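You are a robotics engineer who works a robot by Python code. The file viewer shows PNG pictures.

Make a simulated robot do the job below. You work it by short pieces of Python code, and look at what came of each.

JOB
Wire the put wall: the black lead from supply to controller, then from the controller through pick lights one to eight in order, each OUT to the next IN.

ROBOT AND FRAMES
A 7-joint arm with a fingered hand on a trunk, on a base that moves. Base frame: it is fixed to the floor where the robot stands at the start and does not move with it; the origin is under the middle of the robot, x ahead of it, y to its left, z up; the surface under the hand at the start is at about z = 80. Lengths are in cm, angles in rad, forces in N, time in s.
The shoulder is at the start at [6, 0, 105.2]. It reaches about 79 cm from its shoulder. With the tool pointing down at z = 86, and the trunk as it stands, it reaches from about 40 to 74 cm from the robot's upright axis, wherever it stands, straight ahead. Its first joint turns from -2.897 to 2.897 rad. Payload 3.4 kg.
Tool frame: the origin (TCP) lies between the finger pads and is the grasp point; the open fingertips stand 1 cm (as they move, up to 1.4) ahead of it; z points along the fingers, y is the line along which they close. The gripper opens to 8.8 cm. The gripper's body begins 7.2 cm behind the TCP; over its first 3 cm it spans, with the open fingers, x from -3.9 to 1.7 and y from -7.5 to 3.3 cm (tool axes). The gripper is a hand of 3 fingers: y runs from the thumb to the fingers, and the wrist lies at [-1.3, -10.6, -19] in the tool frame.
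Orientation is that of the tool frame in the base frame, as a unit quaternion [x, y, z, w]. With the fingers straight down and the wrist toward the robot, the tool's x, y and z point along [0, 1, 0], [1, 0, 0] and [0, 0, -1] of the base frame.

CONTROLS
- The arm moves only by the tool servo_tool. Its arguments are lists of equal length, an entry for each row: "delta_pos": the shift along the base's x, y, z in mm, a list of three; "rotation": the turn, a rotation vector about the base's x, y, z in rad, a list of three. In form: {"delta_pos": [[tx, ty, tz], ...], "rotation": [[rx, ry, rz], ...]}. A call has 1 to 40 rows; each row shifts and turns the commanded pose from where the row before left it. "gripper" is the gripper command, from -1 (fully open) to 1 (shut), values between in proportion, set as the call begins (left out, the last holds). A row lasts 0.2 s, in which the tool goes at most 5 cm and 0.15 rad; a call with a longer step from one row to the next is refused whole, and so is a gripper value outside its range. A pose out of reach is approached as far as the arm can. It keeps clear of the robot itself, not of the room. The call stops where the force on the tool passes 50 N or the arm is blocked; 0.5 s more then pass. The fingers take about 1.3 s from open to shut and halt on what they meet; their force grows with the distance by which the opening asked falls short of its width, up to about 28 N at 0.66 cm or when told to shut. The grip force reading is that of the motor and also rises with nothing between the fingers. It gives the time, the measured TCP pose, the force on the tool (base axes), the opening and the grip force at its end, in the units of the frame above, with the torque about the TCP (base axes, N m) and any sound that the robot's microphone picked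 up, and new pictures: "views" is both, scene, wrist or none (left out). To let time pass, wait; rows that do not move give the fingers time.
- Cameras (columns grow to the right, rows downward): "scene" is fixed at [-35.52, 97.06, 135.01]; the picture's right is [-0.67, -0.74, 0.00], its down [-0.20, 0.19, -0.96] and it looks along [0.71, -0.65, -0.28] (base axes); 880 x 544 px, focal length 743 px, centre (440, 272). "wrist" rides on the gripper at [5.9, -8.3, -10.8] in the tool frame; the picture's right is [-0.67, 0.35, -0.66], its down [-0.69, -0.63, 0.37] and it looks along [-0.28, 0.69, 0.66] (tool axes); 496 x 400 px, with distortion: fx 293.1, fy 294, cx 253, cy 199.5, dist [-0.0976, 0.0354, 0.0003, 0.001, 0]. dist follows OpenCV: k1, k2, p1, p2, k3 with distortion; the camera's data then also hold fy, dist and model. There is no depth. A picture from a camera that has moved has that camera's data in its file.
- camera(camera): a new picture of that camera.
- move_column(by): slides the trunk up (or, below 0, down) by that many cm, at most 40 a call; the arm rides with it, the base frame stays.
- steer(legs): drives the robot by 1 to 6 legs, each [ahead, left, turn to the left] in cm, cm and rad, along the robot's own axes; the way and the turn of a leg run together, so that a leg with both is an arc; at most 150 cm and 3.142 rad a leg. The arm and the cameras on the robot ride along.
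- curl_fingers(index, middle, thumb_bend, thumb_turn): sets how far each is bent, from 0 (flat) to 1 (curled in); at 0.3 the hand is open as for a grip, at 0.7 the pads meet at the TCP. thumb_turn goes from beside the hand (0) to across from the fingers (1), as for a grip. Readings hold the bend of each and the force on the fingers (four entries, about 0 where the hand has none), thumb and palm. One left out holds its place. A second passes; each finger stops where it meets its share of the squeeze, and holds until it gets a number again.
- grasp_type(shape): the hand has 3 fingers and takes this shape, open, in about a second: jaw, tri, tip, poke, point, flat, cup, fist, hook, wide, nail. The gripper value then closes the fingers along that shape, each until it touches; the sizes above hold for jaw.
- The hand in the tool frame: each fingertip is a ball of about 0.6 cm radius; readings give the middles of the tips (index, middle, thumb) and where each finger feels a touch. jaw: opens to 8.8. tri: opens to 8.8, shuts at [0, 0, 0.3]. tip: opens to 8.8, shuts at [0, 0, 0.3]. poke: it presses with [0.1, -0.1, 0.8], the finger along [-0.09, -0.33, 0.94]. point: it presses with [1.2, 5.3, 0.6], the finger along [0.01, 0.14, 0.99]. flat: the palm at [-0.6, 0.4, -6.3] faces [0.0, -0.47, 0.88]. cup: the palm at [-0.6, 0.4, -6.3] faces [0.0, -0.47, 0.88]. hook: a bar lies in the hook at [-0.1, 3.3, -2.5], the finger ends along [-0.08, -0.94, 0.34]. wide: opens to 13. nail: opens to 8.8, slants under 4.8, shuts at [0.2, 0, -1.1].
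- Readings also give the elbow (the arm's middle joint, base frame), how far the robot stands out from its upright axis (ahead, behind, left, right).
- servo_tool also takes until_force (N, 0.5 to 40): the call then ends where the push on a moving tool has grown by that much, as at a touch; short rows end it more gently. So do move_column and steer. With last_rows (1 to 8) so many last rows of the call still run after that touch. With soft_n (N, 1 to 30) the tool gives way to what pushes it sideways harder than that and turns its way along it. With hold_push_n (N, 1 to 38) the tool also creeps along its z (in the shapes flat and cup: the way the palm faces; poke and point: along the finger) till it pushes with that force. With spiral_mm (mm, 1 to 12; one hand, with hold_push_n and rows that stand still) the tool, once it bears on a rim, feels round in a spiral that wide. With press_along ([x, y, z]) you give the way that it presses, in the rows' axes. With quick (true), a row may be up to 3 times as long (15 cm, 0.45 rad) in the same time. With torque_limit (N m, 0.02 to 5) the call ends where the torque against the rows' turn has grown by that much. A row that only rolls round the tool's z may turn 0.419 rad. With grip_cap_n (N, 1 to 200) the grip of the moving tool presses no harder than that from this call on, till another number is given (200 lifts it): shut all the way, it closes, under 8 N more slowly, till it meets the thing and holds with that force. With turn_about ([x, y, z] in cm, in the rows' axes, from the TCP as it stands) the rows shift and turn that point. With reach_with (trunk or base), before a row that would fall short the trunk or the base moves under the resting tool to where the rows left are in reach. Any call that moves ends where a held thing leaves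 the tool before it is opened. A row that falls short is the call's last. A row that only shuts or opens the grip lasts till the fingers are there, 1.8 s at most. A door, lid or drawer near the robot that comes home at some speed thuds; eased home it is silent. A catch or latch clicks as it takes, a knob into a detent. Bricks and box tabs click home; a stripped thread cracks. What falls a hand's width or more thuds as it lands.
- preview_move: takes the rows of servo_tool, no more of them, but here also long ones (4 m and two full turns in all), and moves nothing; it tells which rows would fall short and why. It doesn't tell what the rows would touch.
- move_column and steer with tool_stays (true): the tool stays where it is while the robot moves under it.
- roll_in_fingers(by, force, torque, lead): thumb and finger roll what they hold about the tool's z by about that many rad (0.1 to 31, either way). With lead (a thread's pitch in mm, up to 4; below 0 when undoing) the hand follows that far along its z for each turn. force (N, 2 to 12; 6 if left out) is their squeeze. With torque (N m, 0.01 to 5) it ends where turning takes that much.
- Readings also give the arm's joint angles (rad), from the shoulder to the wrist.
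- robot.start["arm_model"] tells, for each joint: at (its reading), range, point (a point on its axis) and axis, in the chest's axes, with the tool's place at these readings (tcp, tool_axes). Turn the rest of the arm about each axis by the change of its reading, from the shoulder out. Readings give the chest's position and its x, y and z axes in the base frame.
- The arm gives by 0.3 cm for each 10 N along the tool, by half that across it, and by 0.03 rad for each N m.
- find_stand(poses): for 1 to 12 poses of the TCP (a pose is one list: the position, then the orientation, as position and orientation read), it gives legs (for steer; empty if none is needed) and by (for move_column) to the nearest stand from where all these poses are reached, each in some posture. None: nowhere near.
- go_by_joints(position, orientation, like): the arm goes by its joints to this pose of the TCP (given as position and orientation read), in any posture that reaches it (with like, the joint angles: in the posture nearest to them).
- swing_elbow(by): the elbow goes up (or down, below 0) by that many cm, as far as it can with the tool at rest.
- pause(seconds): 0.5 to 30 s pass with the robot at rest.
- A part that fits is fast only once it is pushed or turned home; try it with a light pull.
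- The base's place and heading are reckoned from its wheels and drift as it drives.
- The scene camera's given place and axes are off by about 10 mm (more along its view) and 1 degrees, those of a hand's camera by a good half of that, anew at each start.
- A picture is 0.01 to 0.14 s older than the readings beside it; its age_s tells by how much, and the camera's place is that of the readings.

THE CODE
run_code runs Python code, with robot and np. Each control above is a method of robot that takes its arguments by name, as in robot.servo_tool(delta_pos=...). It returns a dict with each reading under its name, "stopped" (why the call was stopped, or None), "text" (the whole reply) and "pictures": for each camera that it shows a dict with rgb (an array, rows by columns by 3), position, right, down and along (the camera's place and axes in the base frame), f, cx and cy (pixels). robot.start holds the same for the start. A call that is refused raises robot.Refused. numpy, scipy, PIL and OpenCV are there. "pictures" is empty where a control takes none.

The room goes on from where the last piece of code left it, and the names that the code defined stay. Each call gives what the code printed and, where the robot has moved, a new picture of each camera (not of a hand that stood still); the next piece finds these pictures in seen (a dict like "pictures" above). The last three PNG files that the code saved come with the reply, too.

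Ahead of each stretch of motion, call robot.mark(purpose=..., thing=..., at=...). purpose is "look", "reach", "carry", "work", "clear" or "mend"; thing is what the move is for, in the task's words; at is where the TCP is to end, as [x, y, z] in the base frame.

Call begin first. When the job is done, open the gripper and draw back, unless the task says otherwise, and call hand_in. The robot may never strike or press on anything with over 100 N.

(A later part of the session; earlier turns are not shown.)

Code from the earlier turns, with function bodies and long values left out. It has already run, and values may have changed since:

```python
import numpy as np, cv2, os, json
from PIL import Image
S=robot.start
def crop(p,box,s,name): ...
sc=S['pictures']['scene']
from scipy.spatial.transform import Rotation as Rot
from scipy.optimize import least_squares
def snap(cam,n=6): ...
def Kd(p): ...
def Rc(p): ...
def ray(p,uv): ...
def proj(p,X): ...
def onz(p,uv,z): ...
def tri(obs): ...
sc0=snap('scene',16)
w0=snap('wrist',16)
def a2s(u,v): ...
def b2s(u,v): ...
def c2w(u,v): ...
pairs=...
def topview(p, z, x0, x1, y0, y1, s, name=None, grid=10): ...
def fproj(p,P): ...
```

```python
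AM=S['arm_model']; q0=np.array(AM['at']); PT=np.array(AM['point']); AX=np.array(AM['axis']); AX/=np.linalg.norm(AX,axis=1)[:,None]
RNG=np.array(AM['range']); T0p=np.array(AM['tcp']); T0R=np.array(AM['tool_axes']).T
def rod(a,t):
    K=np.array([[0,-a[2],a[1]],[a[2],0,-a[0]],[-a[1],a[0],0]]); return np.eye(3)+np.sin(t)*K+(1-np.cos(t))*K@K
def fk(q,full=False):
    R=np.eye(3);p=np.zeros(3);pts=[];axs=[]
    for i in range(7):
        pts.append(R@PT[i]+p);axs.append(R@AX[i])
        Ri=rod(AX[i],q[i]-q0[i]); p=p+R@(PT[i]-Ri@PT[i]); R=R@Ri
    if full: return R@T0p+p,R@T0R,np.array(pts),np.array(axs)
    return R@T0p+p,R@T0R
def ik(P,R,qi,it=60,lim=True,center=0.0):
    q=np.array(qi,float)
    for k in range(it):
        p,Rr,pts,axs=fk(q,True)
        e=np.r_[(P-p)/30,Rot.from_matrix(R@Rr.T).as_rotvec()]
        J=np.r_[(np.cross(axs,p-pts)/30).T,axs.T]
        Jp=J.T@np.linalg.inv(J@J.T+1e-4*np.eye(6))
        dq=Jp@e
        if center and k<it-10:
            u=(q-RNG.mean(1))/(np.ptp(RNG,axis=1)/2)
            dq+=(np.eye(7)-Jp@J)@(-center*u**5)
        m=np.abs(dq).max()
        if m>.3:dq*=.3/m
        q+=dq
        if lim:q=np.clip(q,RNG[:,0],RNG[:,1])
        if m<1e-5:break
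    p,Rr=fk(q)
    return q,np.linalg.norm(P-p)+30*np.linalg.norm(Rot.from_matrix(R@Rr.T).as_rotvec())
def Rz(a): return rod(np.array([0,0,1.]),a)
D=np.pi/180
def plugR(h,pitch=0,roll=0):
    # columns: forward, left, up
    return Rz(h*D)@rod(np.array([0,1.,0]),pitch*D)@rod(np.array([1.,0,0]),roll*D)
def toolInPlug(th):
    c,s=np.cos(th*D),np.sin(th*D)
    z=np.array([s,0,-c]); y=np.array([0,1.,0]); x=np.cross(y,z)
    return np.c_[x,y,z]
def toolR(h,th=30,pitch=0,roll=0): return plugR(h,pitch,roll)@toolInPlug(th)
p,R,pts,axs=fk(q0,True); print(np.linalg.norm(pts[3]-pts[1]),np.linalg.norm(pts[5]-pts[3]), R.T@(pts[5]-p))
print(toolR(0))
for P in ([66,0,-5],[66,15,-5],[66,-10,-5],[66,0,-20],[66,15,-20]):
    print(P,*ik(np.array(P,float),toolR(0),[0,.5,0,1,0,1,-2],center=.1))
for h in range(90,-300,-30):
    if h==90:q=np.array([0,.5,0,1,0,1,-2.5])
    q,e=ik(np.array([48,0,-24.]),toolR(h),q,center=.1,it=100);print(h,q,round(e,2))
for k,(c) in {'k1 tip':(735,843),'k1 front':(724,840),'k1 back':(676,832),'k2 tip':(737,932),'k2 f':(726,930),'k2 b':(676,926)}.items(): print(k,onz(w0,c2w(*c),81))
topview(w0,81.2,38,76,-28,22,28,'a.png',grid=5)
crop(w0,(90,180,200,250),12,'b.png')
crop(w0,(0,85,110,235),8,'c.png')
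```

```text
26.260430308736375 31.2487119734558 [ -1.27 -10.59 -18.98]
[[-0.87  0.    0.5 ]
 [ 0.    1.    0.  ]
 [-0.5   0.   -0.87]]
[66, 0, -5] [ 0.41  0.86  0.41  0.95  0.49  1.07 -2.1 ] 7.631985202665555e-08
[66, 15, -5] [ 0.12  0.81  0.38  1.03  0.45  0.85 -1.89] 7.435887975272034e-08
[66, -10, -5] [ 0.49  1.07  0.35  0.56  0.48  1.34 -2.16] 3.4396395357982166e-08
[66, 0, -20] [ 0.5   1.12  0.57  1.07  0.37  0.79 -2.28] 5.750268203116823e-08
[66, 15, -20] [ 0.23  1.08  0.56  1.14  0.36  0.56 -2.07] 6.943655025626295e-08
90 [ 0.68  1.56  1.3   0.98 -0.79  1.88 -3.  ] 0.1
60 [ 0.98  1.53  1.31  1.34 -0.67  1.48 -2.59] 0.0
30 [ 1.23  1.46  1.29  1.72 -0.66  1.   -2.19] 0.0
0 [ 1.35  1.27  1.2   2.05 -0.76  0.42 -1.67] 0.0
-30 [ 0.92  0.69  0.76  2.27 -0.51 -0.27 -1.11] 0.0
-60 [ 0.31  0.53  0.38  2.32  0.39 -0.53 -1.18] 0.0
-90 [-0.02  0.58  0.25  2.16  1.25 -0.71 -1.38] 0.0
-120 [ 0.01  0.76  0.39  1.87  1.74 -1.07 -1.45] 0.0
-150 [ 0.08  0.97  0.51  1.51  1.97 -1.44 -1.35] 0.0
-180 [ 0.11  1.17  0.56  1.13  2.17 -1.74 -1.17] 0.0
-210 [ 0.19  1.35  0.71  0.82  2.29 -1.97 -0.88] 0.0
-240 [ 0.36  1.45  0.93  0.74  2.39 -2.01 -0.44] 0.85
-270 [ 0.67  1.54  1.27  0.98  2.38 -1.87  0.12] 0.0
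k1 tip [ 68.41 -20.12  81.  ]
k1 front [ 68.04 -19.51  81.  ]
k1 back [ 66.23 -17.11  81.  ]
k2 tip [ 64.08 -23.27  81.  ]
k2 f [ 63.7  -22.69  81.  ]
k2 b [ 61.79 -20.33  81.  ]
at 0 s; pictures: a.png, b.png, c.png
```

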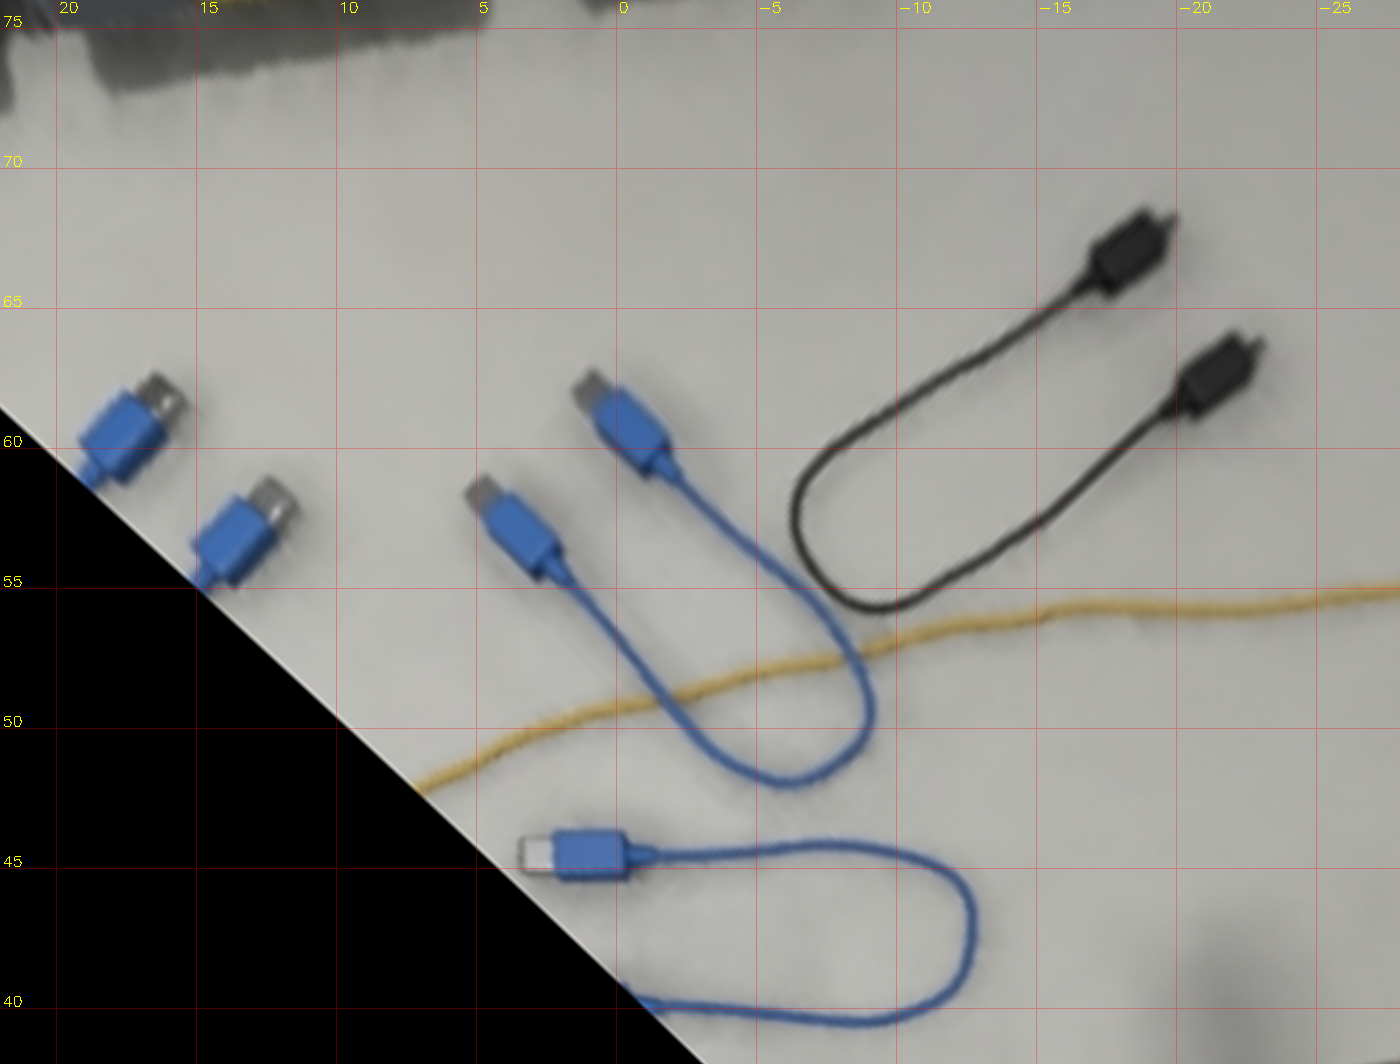

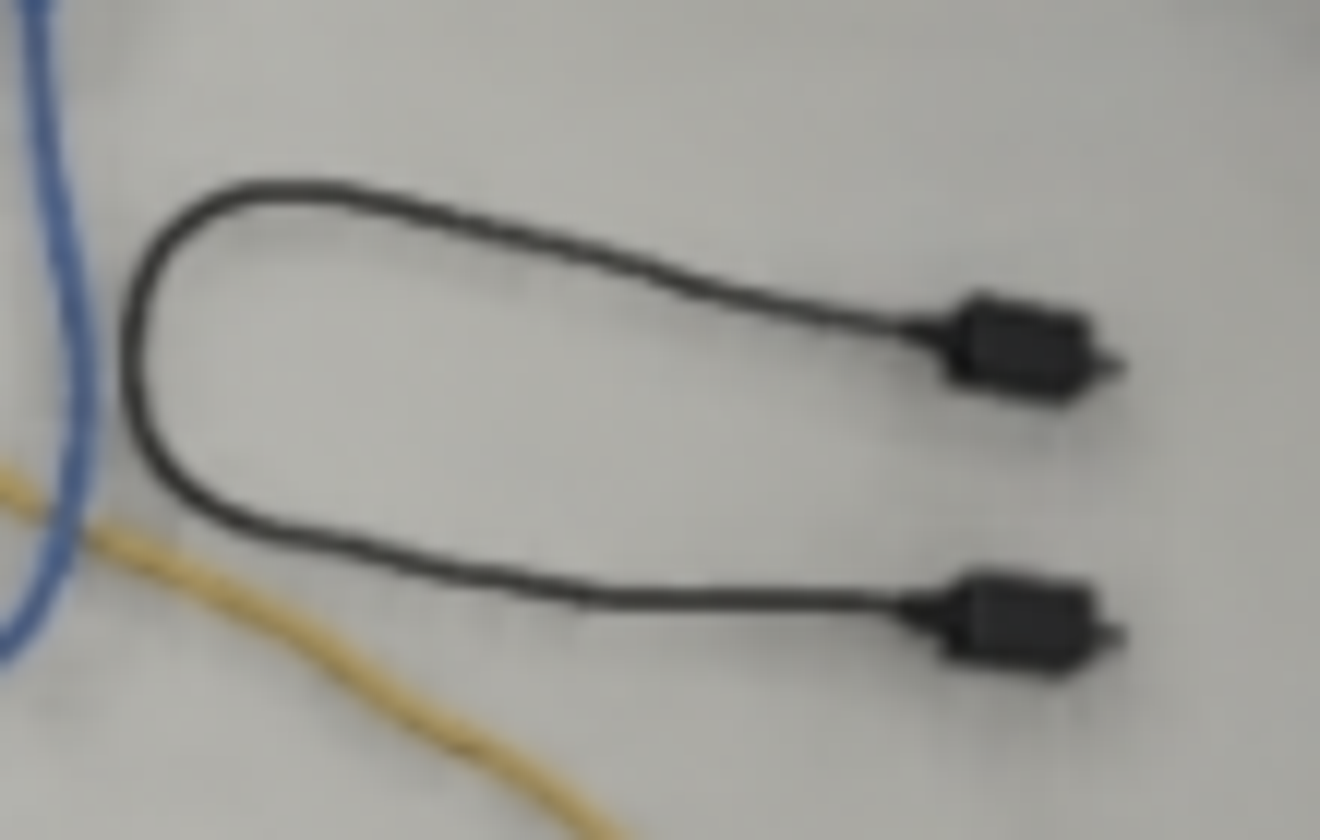

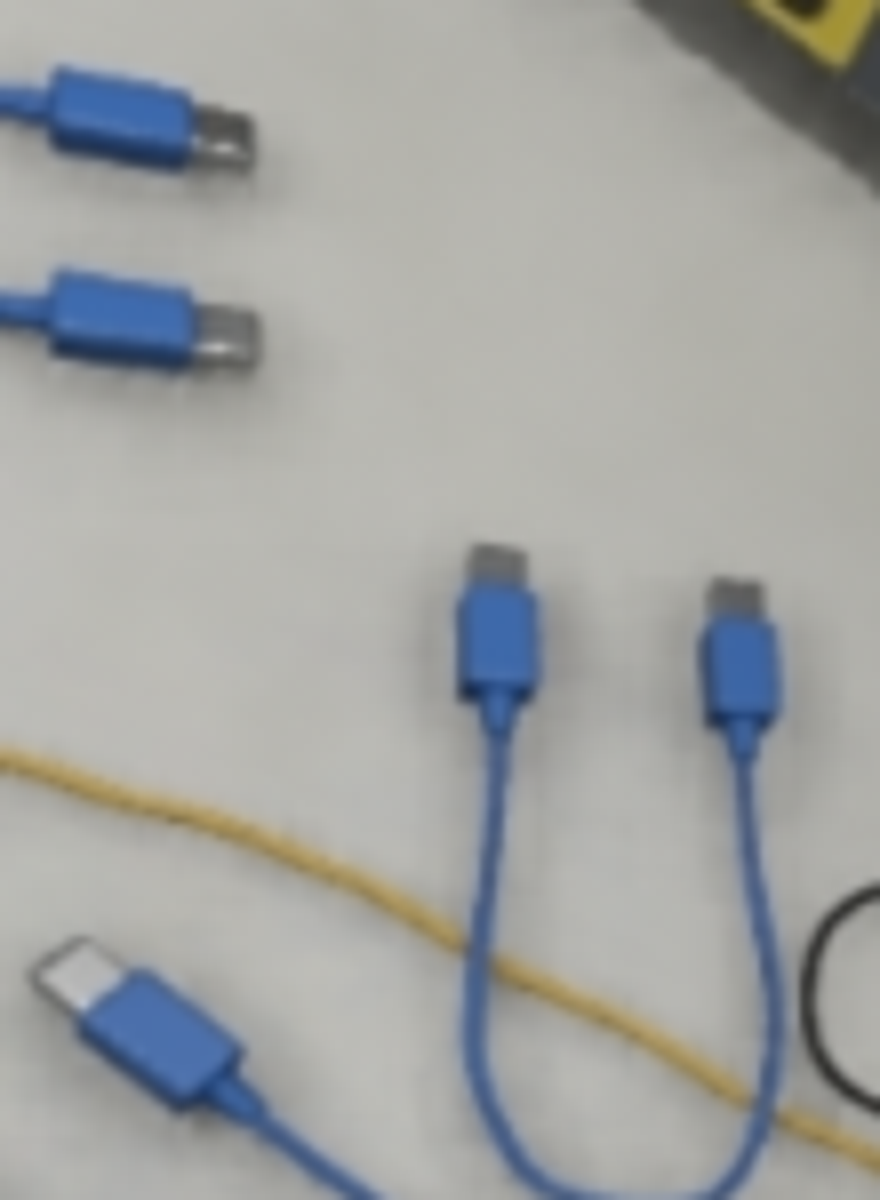

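```python
ST=dict(S); LOG=[]
def upd(r):
    global ST
    if 'position' in r: ST=r
    LOG.append({k:v for k,v in r.items() if k!='pictures'})
    return r
def pose(): return np.array(ST['position'],float),Rot.from_quat(ST['orientation']).as_matrix()
def brief(r=None):
    r=r or ST
    print('t',r['t'],'pos',r['position'],'F',r['contact_force'],'M',r['moment'],'open',r['opening'],'grip',r['finger_force'],'stopped',r['stopped'])
    print('   q',r['joint angles'],'tips',r['fingertips'],'ff',r['finger forces'])
    ex={k:v for k,v in r.items() if k not in S}
    if ex: print('   ',ex)
def rv(R): return Rot.from_matrix(R).as_rotvec()
def RV(v): return Rot.from_rotvec(v).as_matrix()
def rows_path(way,start=None,v=3.5,w=0.13,blend=0.35,ramp=2):
    # way: list of (P,R); smooth path through them, corners rounded
    P0,R0=start or pose()
    Ps=[P0]+[np.array(a,float) for a,b in way]; Rs=[R0]+[b for a,b in way]
    dp=[];dr=[]
    for i in range(len(way)):
        a=Ps[i+1]-Ps[i]; b=rv(Rs[i+1]@Rs[i].T)
        n=max(1,int(np.ceil(20*max(np.linalg.norm(a)/v,np.linalg.norm(b)/w))))
        dp+=[a/n]*n; dr+=[b/n]*n
    Pp=P0+np.r_[np.zeros((1,3)),np.cumsum(dp,0)]
    Q=[R0]
    for b in dr: Q.append(RV(b)@Q[-1])
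    Qq=Rot.from_matrix(np.array(Q)).as_quat()
    for i in range(1,len(Qq)):
        if Qq[i]@Qq[i-1]<0: Qq[i]*=-1
    k=max(1,int(20*ramp))
    X=np.c_[Pp,Qq]; X=np.r_[np.repeat(X[:1],k-1,0),X,np.repeat(X[-1:],k-1,0)]
    X=np.stack([np.convolve(X[:,j],np.ones(k)/k,'valid') for j in range(7)],1)
    n=max(1,int(np.ceil((len(X)-1)/20))); ii=np.linspace(0,len(X)-1,n+1)
    X=np.stack([np.interp(ii,np.arange(len(X)),X[:,j]) for j in range(7)],1)
    Rr=Rot.from_quat(X[:,3:])
    d=np.diff(X[:,:3],axis=0)*10; r=(Rr[1:]*Rr[:-1].inv()).as_rotvec()
    return d.tolist(),r.tolist()
def preview(way,**k):
    d,r=rows_path(way,**k)
    o=robot.preview_move(delta_pos=d[:40],rotation=r[:40]); print(len(d),'rows;',o['text']); return o
def go(way,v=3.5,w=0.13,ramp=2,quiet=False,**kw):
    d,r=rows_path(way,v=v,w=w,ramp=ramp)
    for i in range(0,len(d),40):
        o=upd(robot.servo_tool(delta_pos=d[i:i+40],rotation=r[i:i+40],**kw))
        if o['stopped']: break
    if not quiet:
        brief(o); P,R=pose(); print('   err',P-way[-1][0],rv(R@way[-1][1].T)/D)
    return o
def gval(op): return 1-2*op/8.8
Rk=toolR(-51,30); Pk=np.array([62.7,-21.5,81.6])
P1=Pk-Rk[:,2]*16
preview([(P1,Rk),(Pk,Rk)])
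VIEWS=[('w0',w0,pose())]
robot.mark(purpose='reach',thing='black lead, first plug',at=Pk.tolist())
go([(P1,Rk)],gripper=gval(3.6))
w1=snap('wrist'); VIEWS.append(('w1',w1,pose()))
print(ST['text'])
crop(w1,(0,0,496,400),3,'a.png')
```

```text
18 rows; every row is in reach
fingertips at the last pose, as now bent (base frame): [[66.4, -18.2, 81.1], [67.3, -19.1, 81.8], [59.0, -24.7, 81.5]]
t 3.2 pos [57.85, -15.03, 95.37] F [-0.4, 1.1, -0.4] M [0.01, 0.0, 0.0] open 3.43 grip 0.1 stopped None
   q [0.112, 0.443, -0.325, 1.759, 1.23, 0.489, -2.213] tips [[0.54, 2.41, 0.32], [-0.85, 2.34, 0.47], [-0.01, -2.47, 0.33]] ff [0.0, 0.0, 0.1, 0.0, 0.0, 0.0]
    {"joints allow a turn about the tool's z of": [0.175, -2.094]}
   err [ 0.18  0.25 -0.09] [ 0.07 -0.23  0.  ]
t: 3.2
position: [57.85, -15.03, 95.37]
orientation: [0.416, 0.871, -0.11, 0.235]
contact_force: [-0.4, 1.1, -0.4]
moment: [0.01, 0.0, 0.0]
opening: 3.43
finger_force: 0.1
shape: jaw
bend: [0.54, 0.54, 0.55, 1.0]
finger forces: [0.0, 0.0, 0.1, 0.0, 0.0, 0.0]
fingertips: [[0.54, 2.41, 0.32], [-0.85, 2.34, 0.47], [-0.01, -2.47, 0.33]]
joint angles: [0.112, 0.443, -0.325, 1.759, 1.23, 0.489, -2.213]
elbow: [19.73, -2.66, 127.11]
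joints allow a turn about the tool's z of: [0.175, -2.094]
trunk travel left (down, up): [-52.5, 6.5]
robot x, y, heading: [0.15, 0.18, 0.0]
stands out: [62.0, 24.5, 23.7, 23.6]
chest position: [0.01, -0.01, 105.19]
chest axes: [[1.0, 0.0, 0.0002], [0.0, 1.0, -0.0003], [-0.0002, 0.0003, 1.0]]
at 3 s; pictures: scene, wrist, a.png
```

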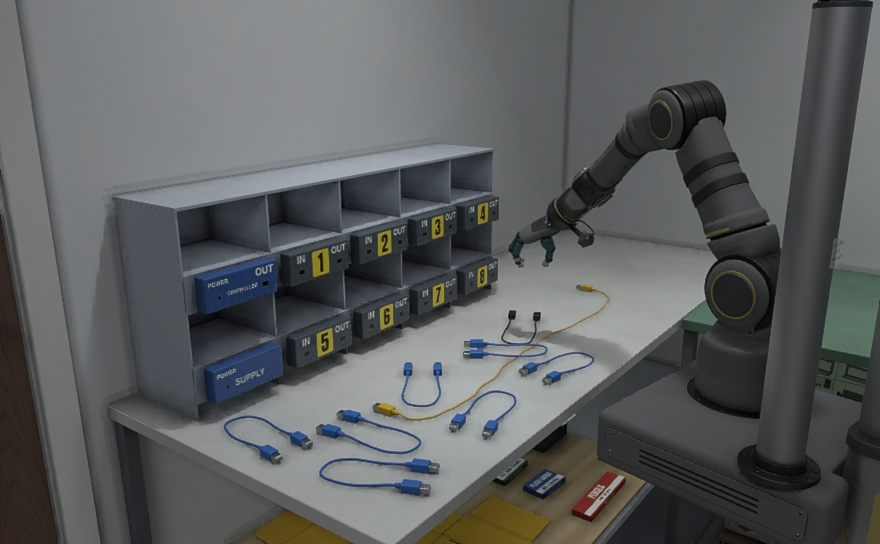

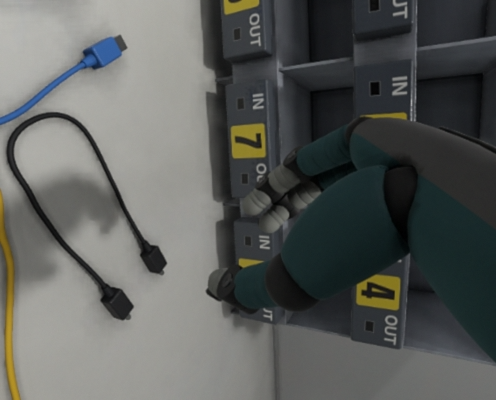

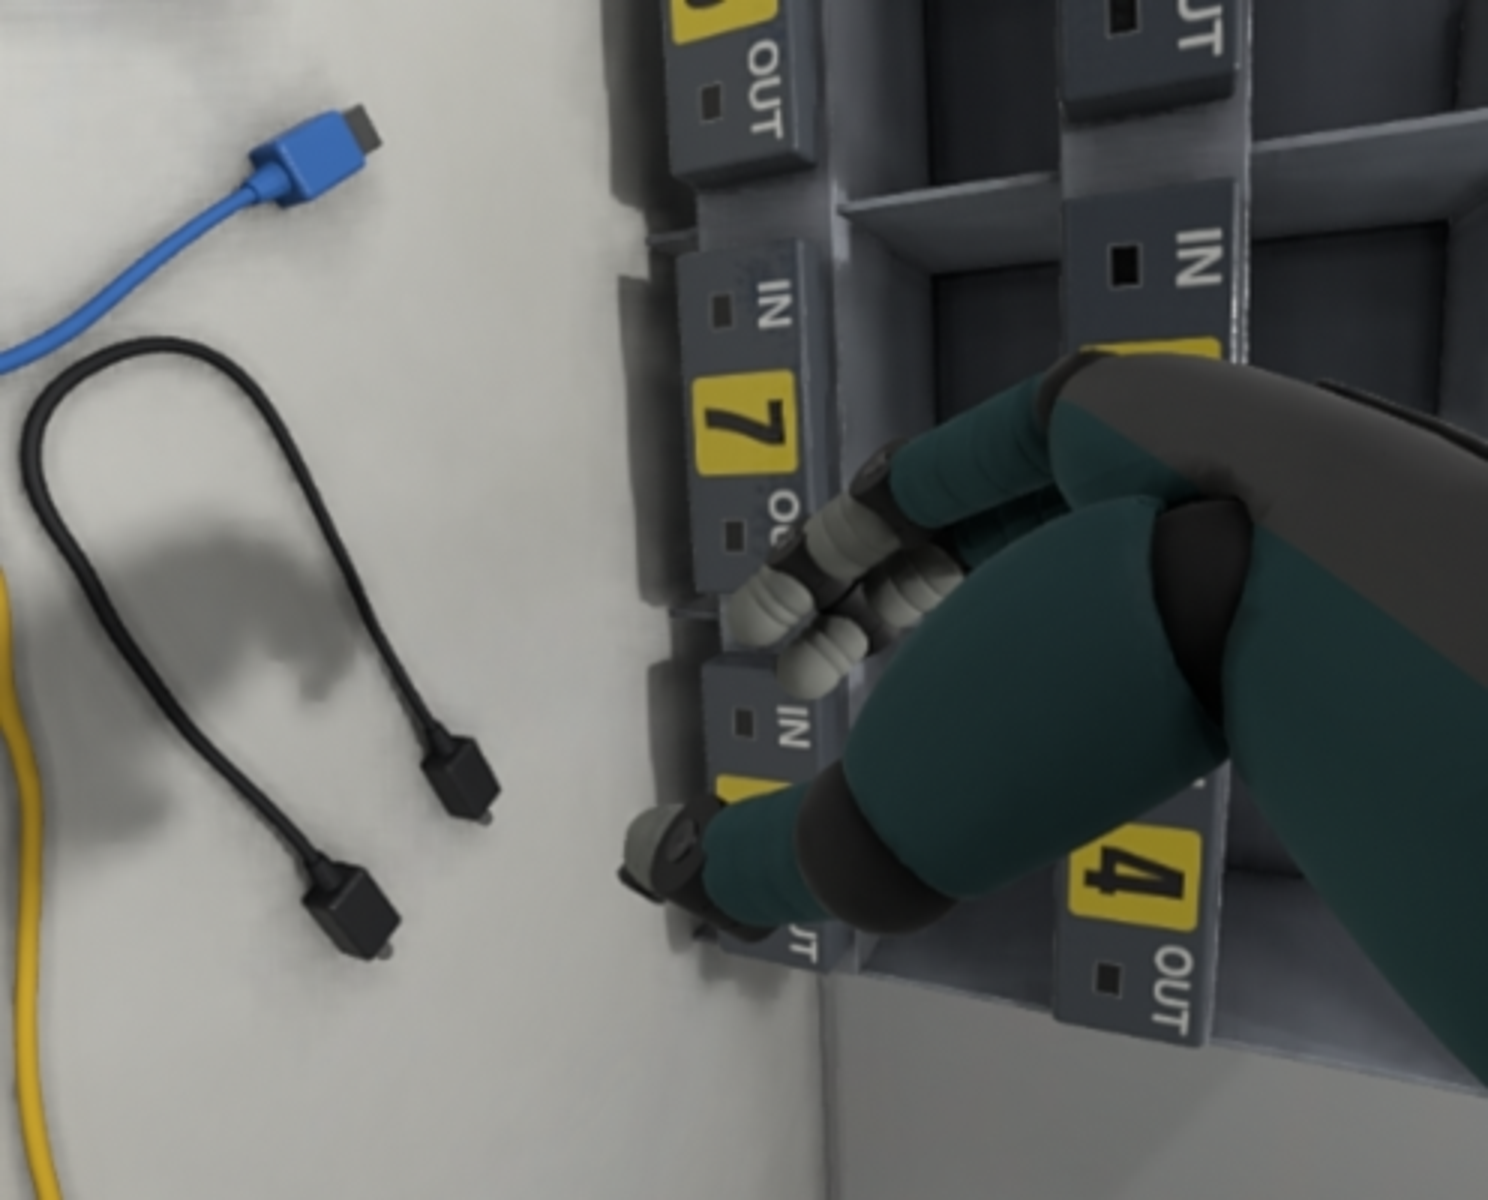

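```python
def planeview(p,O,ex,ey,u0,u1,v0,v1,s,f32=False):
    # ex: picture right, ey: picture up
    us=u0+(np.arange(int(round((u1-u0)*s)))+.5)/s; vs=v1-(np.arange(int(round((v1-v0)*s)))+.5)/s
    U,V=np.meshgrid(us,vs)
    P=O+U[...,None]*ex+V[...,None]*ey
    uv=fproj(p,P).astype(np.float32)
    return cv2.remap(p['f32'] if f32 else p['rgb'],uv[...,0],uv[...,1],cv2.INTER_CUBIC)
WALL=np.array([74.3,11.62,100.35,10.7*D])
def wallF(W=None):
    W=WALL if W is None else W
    return W[:3],Rz(W[3])
def wallview(p,u0,u1,v0,v1,s,W=None,f32=False,d=0):
    O,R=wallF(W); return planeview(p,O-d*R[:,0],-R[:,1],R[:,2],u0,u1,v0,v1,s,f32)
ims=[wallview(p,-44,44,-20,6,17) for p in (sc0,w0,w1)]
Image.fromarray(np.concatenate(ims,0)).save('a.png')
im=wallview(w1,8,26,-19,5,55); Image.fromarray(im).save('b.png')
crop(w1,(350,60,420,110),14,'c.png')
```

```text
at 3 s; pictures: a.png, b.png, c.png
```

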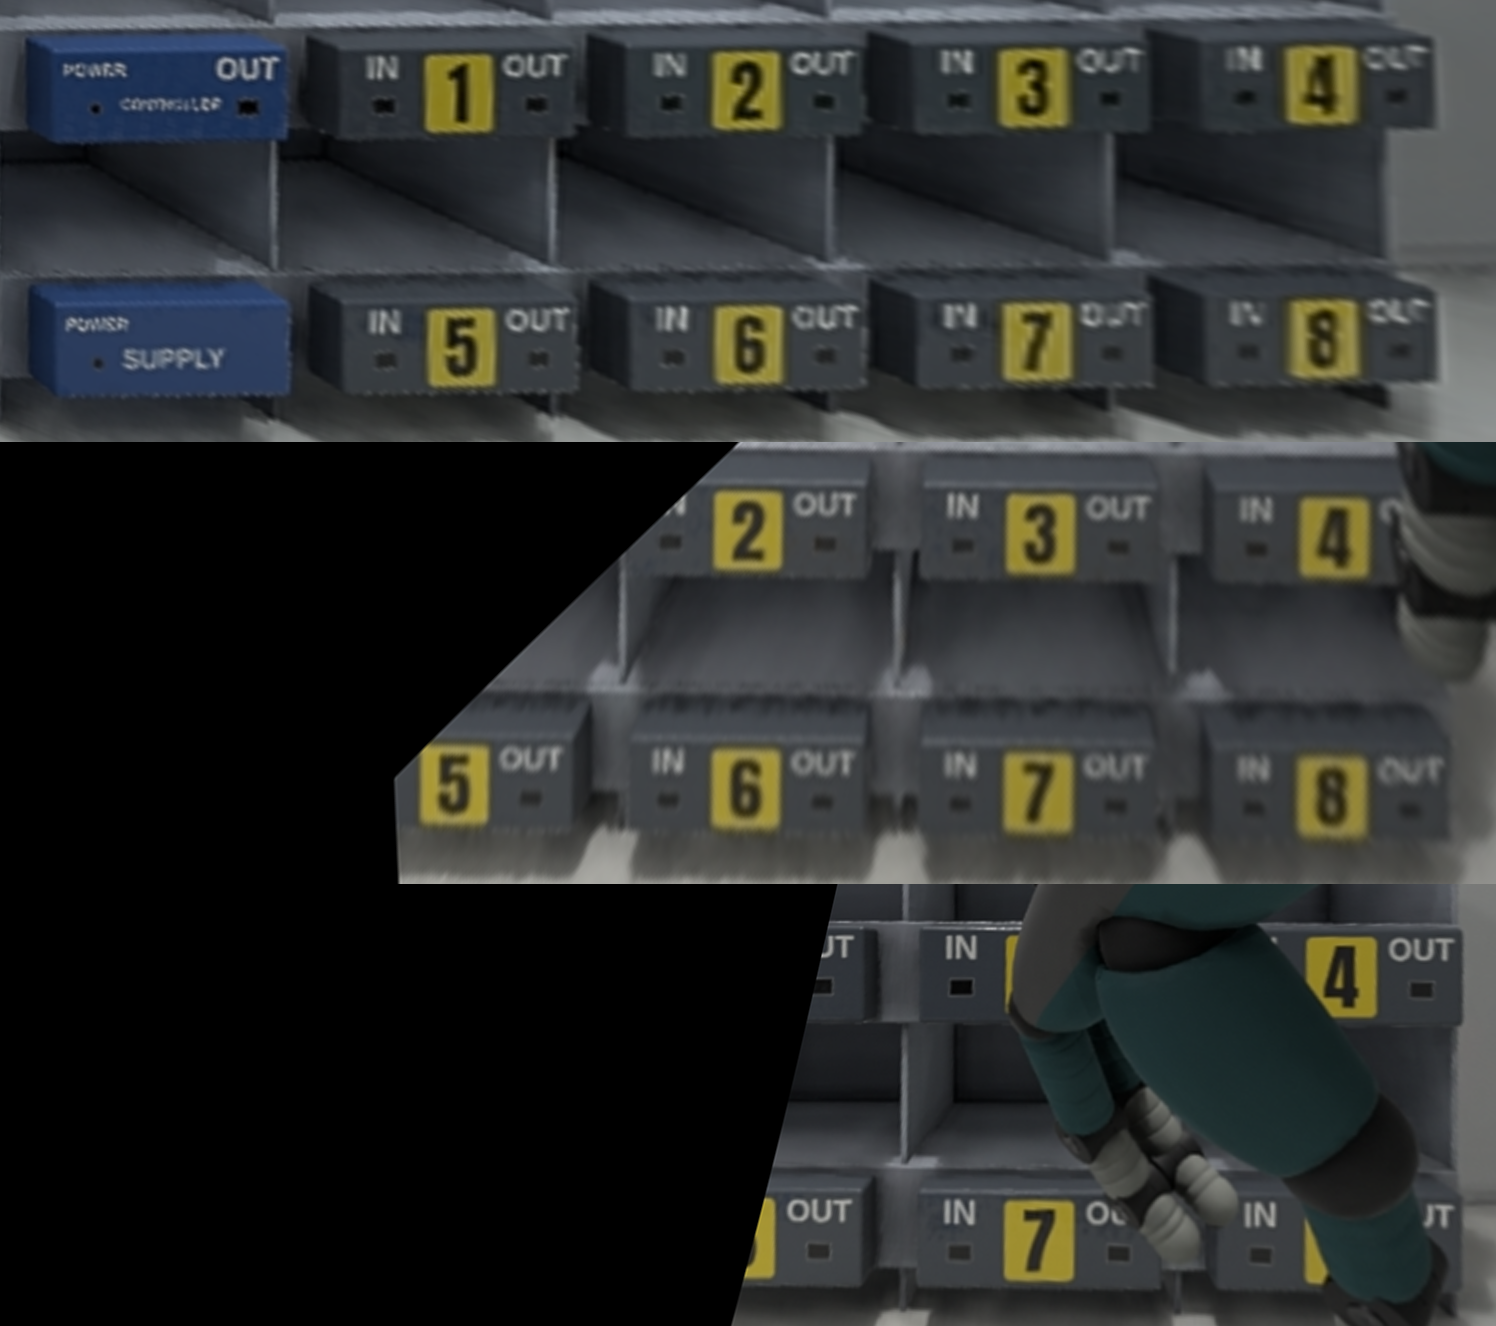

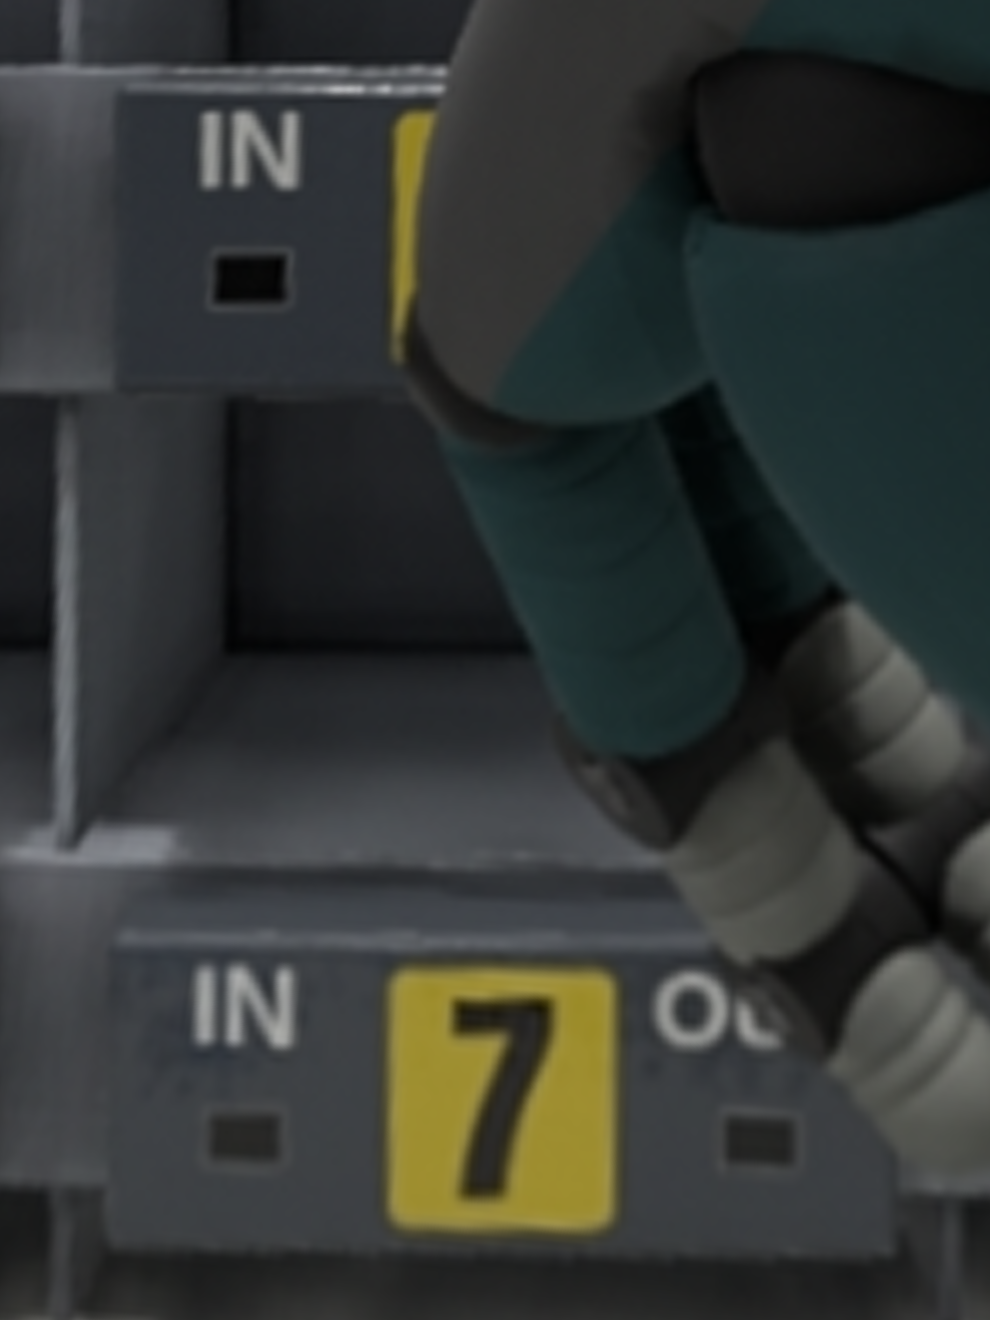

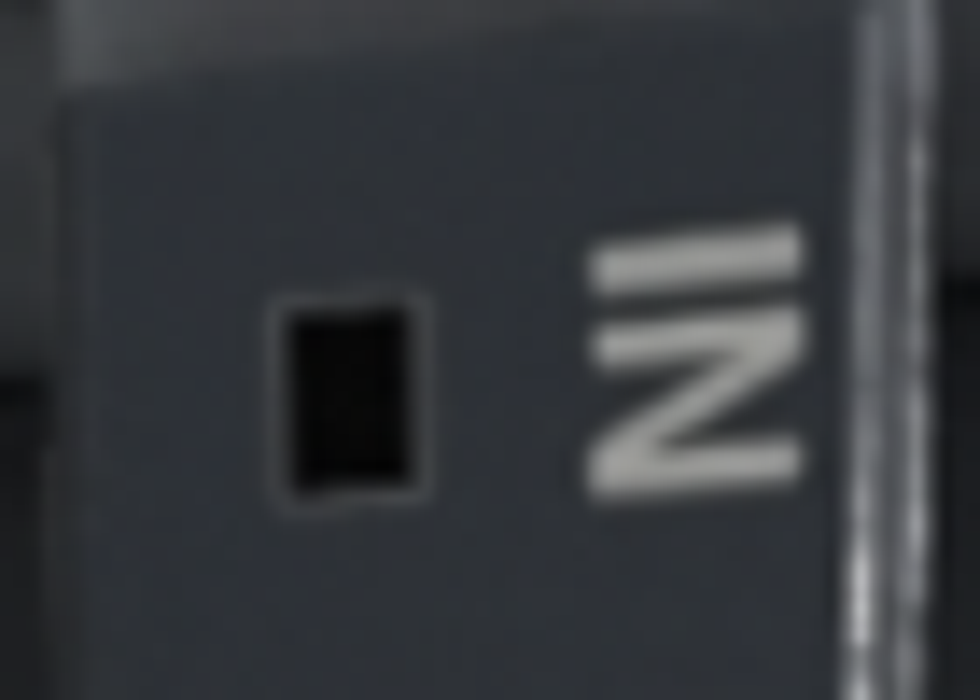

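```python
from scipy import ndimage as ndi
# geometry: pitch,row,socket offset,label half w,label v top,label v bottom,label u centre,power u, power v, ctrl out u
G=np.array([17.1,15.0,4.55,2.0,2.9,-1.7,0.0,-38.3,0.0,-29.4])
def featUV(name,G_=None):
    g=G if G_ is None else G_
    if name=='cP': return np.array([g[7],g[8]])
    if name=='sP': return np.array([g[7],g[8]-g[1]])
    if name=='cO': return np.array([g[9],0])
    m=int(name[0]); u=((m-1)%4-1)*g[0]; v=-g[1]*((m-1)//4); k=name[1:]
    if k=='I': return np.array([u-g[2],v])
    if k=='O': return np.array([u+g[2],v])
    return np.array([u+g[6]+(g[3] if k[1]=='r' else -g[3]), v+(g[4] if k[0]=='t' else g[5])])
def uv2w(uv,W=None,d=0):
    O,R=wallF(W); return O-uv[0]*R[:,1]+uv[1]*R[:,2]-d*R[:,0]
def inimg(p,X,m=3):
    if ((np.atleast_2d(X)-p['position'])@Rc(p))[:,2].min()<1: return False
    u=np.atleast_2d(fproj(p,X)); h,w=p['rgb'].shape[:2]
    return (u[:,0]>m).all() and (u[:,0]<w-1-m).all() and (u[:,1]>m).all() and (u[:,1]<h-1-m).all()
def find_socket(p,name,W=None,search=1.2,s=30):
    c=featUV(name); hw,hh=(.3,.3) if name[1]=='P' else (.62,.43)
    if not inimg(p,np.array([uv2w(c+[a,b],W) for a in(-1,1) for b in(-.8,.8)])): return None
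    r=search+1.2
    im=wallview(p,c[0]-r,c[0]+r,c[1]-r,c[1]+r,s,W,True)
    g=im[...,2] if name[0] in 'cs' else im.mean(2)
    bx=lambda a,b:cv2.blur(g,(int(2*a*s)|1,int(2*b*s)|1))
    i1=bx(hw*.85,hh*.85); 
    gm=np.minimum(g,np.median(g)*1.15); o=cv2.blur(gm,(int(2*(hw+.4)*s)|1,int(2*(hh+.4)*s)|1))
    sc=(o-i1); n=g.shape[0]; yy,xx=np.mgrid[:n,:n]
    sc[(np.abs(xx-n/2)>search*s)|(np.abs(yy-n/2)>search*s)]=-1e3
    y,x=np.unravel_index(sc.argmax(),sc.shape)
    if sc[y,x]<3: return None
    for it in range(4):
        inn=(np.abs(xx-x)<(hw+.17)*s)&(np.abs(yy-y)<(hh+.17)*s)
        ring=(np.abs(xx-x)<(hw+.5)*s)&(np.abs(yy-y)<(hh+.45)*s)&~inn
        bg=np.median(g[ring]); lo=np.percentile(g[inn],15)
        wgt=np.clip((bg-g)/(bg-lo+1e-6)-.2,0,.5)*inn
        if wgt.sum()<1: return None
        x=(wgt*xx).sum()/wgt.sum(); y=(wgt*yy).sum()/wgt.sum()
    area=wgt.sum()*2/s/s; ex=4*hw*hh*(.78 if name[1]=='P' else 1)
    col=im[ring].std(0).max()
    if not(.6<area/ex<1.6) or col>9 : return None
    uv=c+[(x+.5)/s-r, r-(y+.5)/s]
    return proj(p,uv2w(uv,W))
def find_label(p,m,W=None,s=30):
    c=(featUV('%dtl'%m)+featUV('%dbr'%m))/2; r=4.2
    im=wallview(p,c[0]-r,c[0]+r,c[1]-r,c[1]+r,s,W,True)
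    y=(im[...,0]+im[...,1])/2-im[...,2]; L=im@np.array([.299,.587,.114],np.float32)
    M=ndi.binary_fill_holes(y>35); lab,n=ndi.label(M)
    if n==0: return {}
    k=np.argmax(np.bincount(lab.ravel())[1:])+1; M=lab==k
    ar=M.sum()/s/s; ex=2*G[3]*(G[4]-G[5])
    if not(.88<ar/ex<1.15): return {}
    ys,xs=np.nonzero(M); x0,x1,y0,y1=np.percentile(xs,.7),np.percentile(xs,99.3),np.percentile(ys,.7),np.percentile(ys,99.3)
    def edge(A,pos,sgn,a,b):
        pts=[]
        for t in np.linspace(a+.6*s,b-.6*s,12):
            off=np.arange(-.3*s,.36*s,.5); pr=ndi.map_coordinates(A,[np.full(len(off),t),pos+sgn*off],order=1)
            hi=pr[:int(.25*s)].max(); lo=pr[-int(.2*s):].min(); th=(hi+lo)/2
            if hi-lo<25: continue
            i0=pr[:int(.4*s)].argmax(); j=i0+np.argmax(pr[i0:]<th)
            if j==i0: continue
            pts.append((t,pos+sgn*(off[j-1]+.5*(pr[j-1]-th)/(pr[j-1]-pr[j]))))
        if len(pts)<9: return None
        pts=np.array(pts); co=np.polyfit(pts[:,0],pts[:,1],1)
        if np.std(np.polyval(co,pts[:,0])-pts[:,1])>.06*s: return None
        return co
    l=edge(L,x0,-1,y0,y1); rr=edge(L,x1,1,y0,y1); t=edge(L.T,y0,-1,x0,x1); b=edge(L.T,y1,1,x0,x1)
    out={}
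    for nm,h,vv in(('tl',t,l),('tr',t,rr),('bl',b,l),('br',b,rr)):
        if h is None or vv is None: continue
        x=(vv[0]*h[1]+vv[1])/(1-vv[0]*h[0]); yv=h[0]*x+h[1]
        X=uv2w(c+[(x+.5)/s-r,r-(yv+.5)/s],W)
        if inimg(p,X,2): out['%d%s'%(m,nm)]=proj(p,X)
    return out
USED=set()
def feats(p,W=None,search=1.2):
    F={}
    for nm in ['cP','sP','cO']+['%d%s'%(m,k) for m in range(1,9) for k in 'IO']:
        if nm in USED: continue
        u=find_socket(p,nm,W,search)
        if u is not None: F[nm]=u
    for m in range(1,9): F.update(find_label(p,m,W))
    return F
def corr(p,c):
    q=dict(p); R=Rc(p); q['position']=p['position']+R@c[:3]; R=R@RV(c[3:])
    q['right'],q['down'],q['along']=R.T; return q
OBS=[dict(name=n,p=p,cam=c,F=feats(p),st=0) for n,p,c in(('sc0',sc0,'s'),('w0',w0,'w'),('w1',w1,'w'))]
for o in OBS: print(o['name'],list(o['F']))
CW=np.zeros(6);CS=np.zeros(6);WALLS=[WALL.copy()]
EXTRA=[]
def ba(show=True):
    global CW,CS,G,WALLS,WALL
    ns=len(WALLS); G0=G.copy()
    def un(x): return x[:6],x[6:12],x[12:22],[x[22+4*i:26+4*i] for i in range(ns)]
    def res(x,det=False):
        cw,cs,g,ws=un(x); r=[cw[:3]/.4,cw[3:]/.01,cs[:3]/1,cs[3:]/.017,(g-G0)/2]+[[(w[2]-ws[0][2])/.03] for w in ws[1:]]; dd=[]
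        for o in OBS:
            if not o['F']: dd.append(np.zeros((0,2))); continue
            q=corr(o['p'],cw if o['cam']=='w' else cs)
            X=np.array([uv2w(featUV(n,g),ws[o['st']]) for n in o['F']])
            e=fproj(q,X)-np.array(list(o['F'].values())); dd.append(e)
            if o['cam']=='w':
                # pose noise: absorb common shift softly
                m=e.mean(0); r+=[((e-m)/.3).ravel(),m/.35]
            else: r.append((e/.4).ravel())
        for f in EXTRA: r.append(f(cw,cs,g,ws))
        return dd if det else np.concatenate(r)
    x=np.r_[CW,CS,G,np.concatenate(WALLS)]
    so=least_squares(res,x,loss='soft_l1',x_scale='jac'); CW,CS,G,WALLS=un(so.x.copy()); WALL=WALLS[-1]
    if show:
        sd=np.sqrt(np.diag(np.linalg.pinv(so.jac.T@so.jac)))
        print('CW',CW[:3],CW[3:]/D,'sd',sd[:3],sd[3:6]/D);print('CS',CS[:3],CS[3:]/D);print('G',G,'sd',sd[12:22]);print('WALL',WALL[:3],WALL[3]/D,'sd',sd[-4:-1],sd[-1]/D)
        for o,e in list(zip(OBS,res(so.x,True)))[-8:]:
            if len(e): print(' ',o['name'],len(e),'rms',np.sqrt((e**2).mean()).round(2),'mean',e.mean(0),[n for n,a in zip(o['F'],e) if np.abs(a-e.mean(0)).max()>1])
ba()
for o in OBS: o['F']=feats(corr(o['p'],CW if o['cam']=='w' else CS),search=.5); print(len(o['F']))
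ba()
```

```text
sc0 ['cP', 'sP', 'cO', '1I', '1O', '2I', '2O', '3I', '3O', '4I', '4O', '5I', '5O', '6I', '6O', '7I', '7O', '8I', '8O', '1tl', '1tr', '1bl', '1br', '2tl', '2tr', '2bl', '2br', '3tl', '3tr', '3bl', '3br', '4tl', '4tr', '4bl', '4br', '5tl', '5tr', '5bl', '5br', '6tl', '6tr', '6bl', '6br', '7tl', '7tr', '7bl', '7br', '8tl', '8tr', '8bl', '8br']
w0 ['2O', '3I', '3O', '4I', '5O', '6I', '6O', '7I', '7O', '8I', '8O', '2tl', '2tr', '2bl', '2br', '3tl', '3tr', '3bl', '3br', '4tl', '4tr', '4bl', '4br', '5tr', '5bl', '5br', '6tl', '6tr', '6bl', '6br', '7tl', '7tr', '7bl', '7br', '8tl', '8tr', '8bl', '8br']
w1 ['3I', '4O', '6O', '7I', '7O', '8I', '4tr', '4br', '7tl', '7tr', '7bl', '7br']
CW [-0.07  0.68  0.24] [-0.23  0.4  -0.18] sd [0.24 0.19 0.42] [0.23 0.1  0.12]
CS [ 0.43 -1.   -0.26] [-0.4   0.42  0.5 ]
G [ 16.97  14.99   4.49   1.98   2.97  -1.59   0.   -38.44  -0.01 -29.44] sd [0.04 0.04 0.01 0.01 0.02 0.02 0.01 0.1  0.06 0.11]
WALL [ 73.49  10.39 100.34] 10.196616470742978 sd [0.29 0.18 0.37] 0.22935475501347324
  sc0 51 rms 0.12 mean [ 0. -0.] []
  w0 38 rms 0.13 mean [0.07 0.12] []
  w1 12 rms 0.08 mean [ 0.02 -0.01] []
51
38
12
CW [-0.08  0.69  0.24] [-0.23  0.4  -0.18] sd [0.24 0.19 0.42] [0.23 0.09 0.12]
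CS [ 0.44 -0.98 -0.27] [-0.4   0.42  0.51]
G [ 16.97  14.99   4.49   1.98   2.96  -1.59   0.   -38.44  -0.01 -29.44] sd [0.04 0.04 0.01 0.01 0.02 0.02 0.01 0.1  0.06 0.11]
WALL [ 73.49  10.39 100.34] 10.192069196270236 sd [0.29 0.18 0.37] 0.22957499636086592
  sc0 51 rms 0.12 mean [ 0. -0.] []
  w0 38 rms 0.13 mean [0.08 0.13] []
  w1 12 rms 0.09 mean [ 0.02 -0.01] []
at 3 s; pictures: none, as the robot has not moved
```

```python
G[[0,1,2,6,7,8,9]]=[17,15,4.5,0,-38.5,0,-29.5]
GF=G.copy()
EXTRA=[lambda cw,cs,g,ws:(g-GF)[[0,1,2,6,7,8,9]]/.003]
ba()
def cw_(p): return corr(p,CW)
def cs_(p): return corr(p,CS)
def overlay(p,box,s,name,polys=(),pts=(),gain=1.0,gamma=1.0):
    box=[int(round(b)) for b in box]
    src=p['f32'] if 'f32' in p else p['rgb'].astype(np.float32)
    src=np.clip(255*(np.clip(src*gain,0,255)/255)**gamma,0,255).astype(np.uint8)
    im=Image.fromarray(src).crop(box); im=np.array(im.resize((int(im.width*s),int(im.height*s)),Image.BICUBIC))
    f=lambda u:np.round(((np.array(u)-box[:2]+.5)*s-.5)*16).astype(np.int32)
    for pl,col in polys: cv2.polylines(im,[f(pl).reshape(-1,1,2)],True,col,1,cv2.LINE_AA,4)
    for u,col in pts:
        for a in np.atleast_2d(u): cv2.circle(im,tuple(int(x) for x in f(a)),24,col,-1,cv2.LINE_AA,4)
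    if name: Image.fromarray(im).save(name)
    return im
def ballpoly(p,X,r):
    v=X-p['position']; v/=np.linalg.norm(v); a=np.cross(v,[0,0,1.]); a/=np.linalg.norm(a); b=np.cross(v,a)
    t=np.linspace(0,2*np.pi,30)[:,None]; return fproj(p,X+r*(np.cos(t)*a+np.sin(t)*b))
ims=[]
for (nm,p,(P,R)),tips,box in zip(VIEWS,(S['fingertips'],ST['fingertips']),((170,150,320,370),(170,150,320,370))):
    pl=[(ballpoly(cw_(p),P+R@np.array(t),.6),(255,0,0)) for t in tips]+[(ballpoly(p,P+R@np.array(t),.6),(255,255,0)) for t in tips]
    ims.append(overlay(p,box,5,None,pl))
Image.fromarray(np.concatenate(ims,1)).save('a.png')
overlay(w1,(85,230,185,330),12,'b.png',gamma=.5)
overlay(w1,(65,20,145,85),14,'c.png')
```

```text
CW [-0.08  0.74  0.24] [-0.17  0.38 -0.18] sd [0.24 0.16 0.42] [0.22 0.08 0.12]
CS [ 0.38 -0.91 -0.4 ] [-0.38  0.43  0.52]
G [ 17.    15.     4.5    1.99   2.97  -1.59   0.   -38.5   -0.   -29.5 ] sd [0.   0.   0.   0.01 0.02 0.02 0.   0.   0.   0.  ]
WALL [ 73.51  10.41 100.31] 10.21819689748338 sd [0.29 0.16 0.36] 0.22562612151185507
  sc0 51 rms 0.12 mean [ 0. -0.] []
  w0 38 rms 0.27 mean [0.27 0.24] []
  w1 12 rms 0.09 mean [-0.   -0.02] []
at 3 s; pictures: a.png, b.png, c.png
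```

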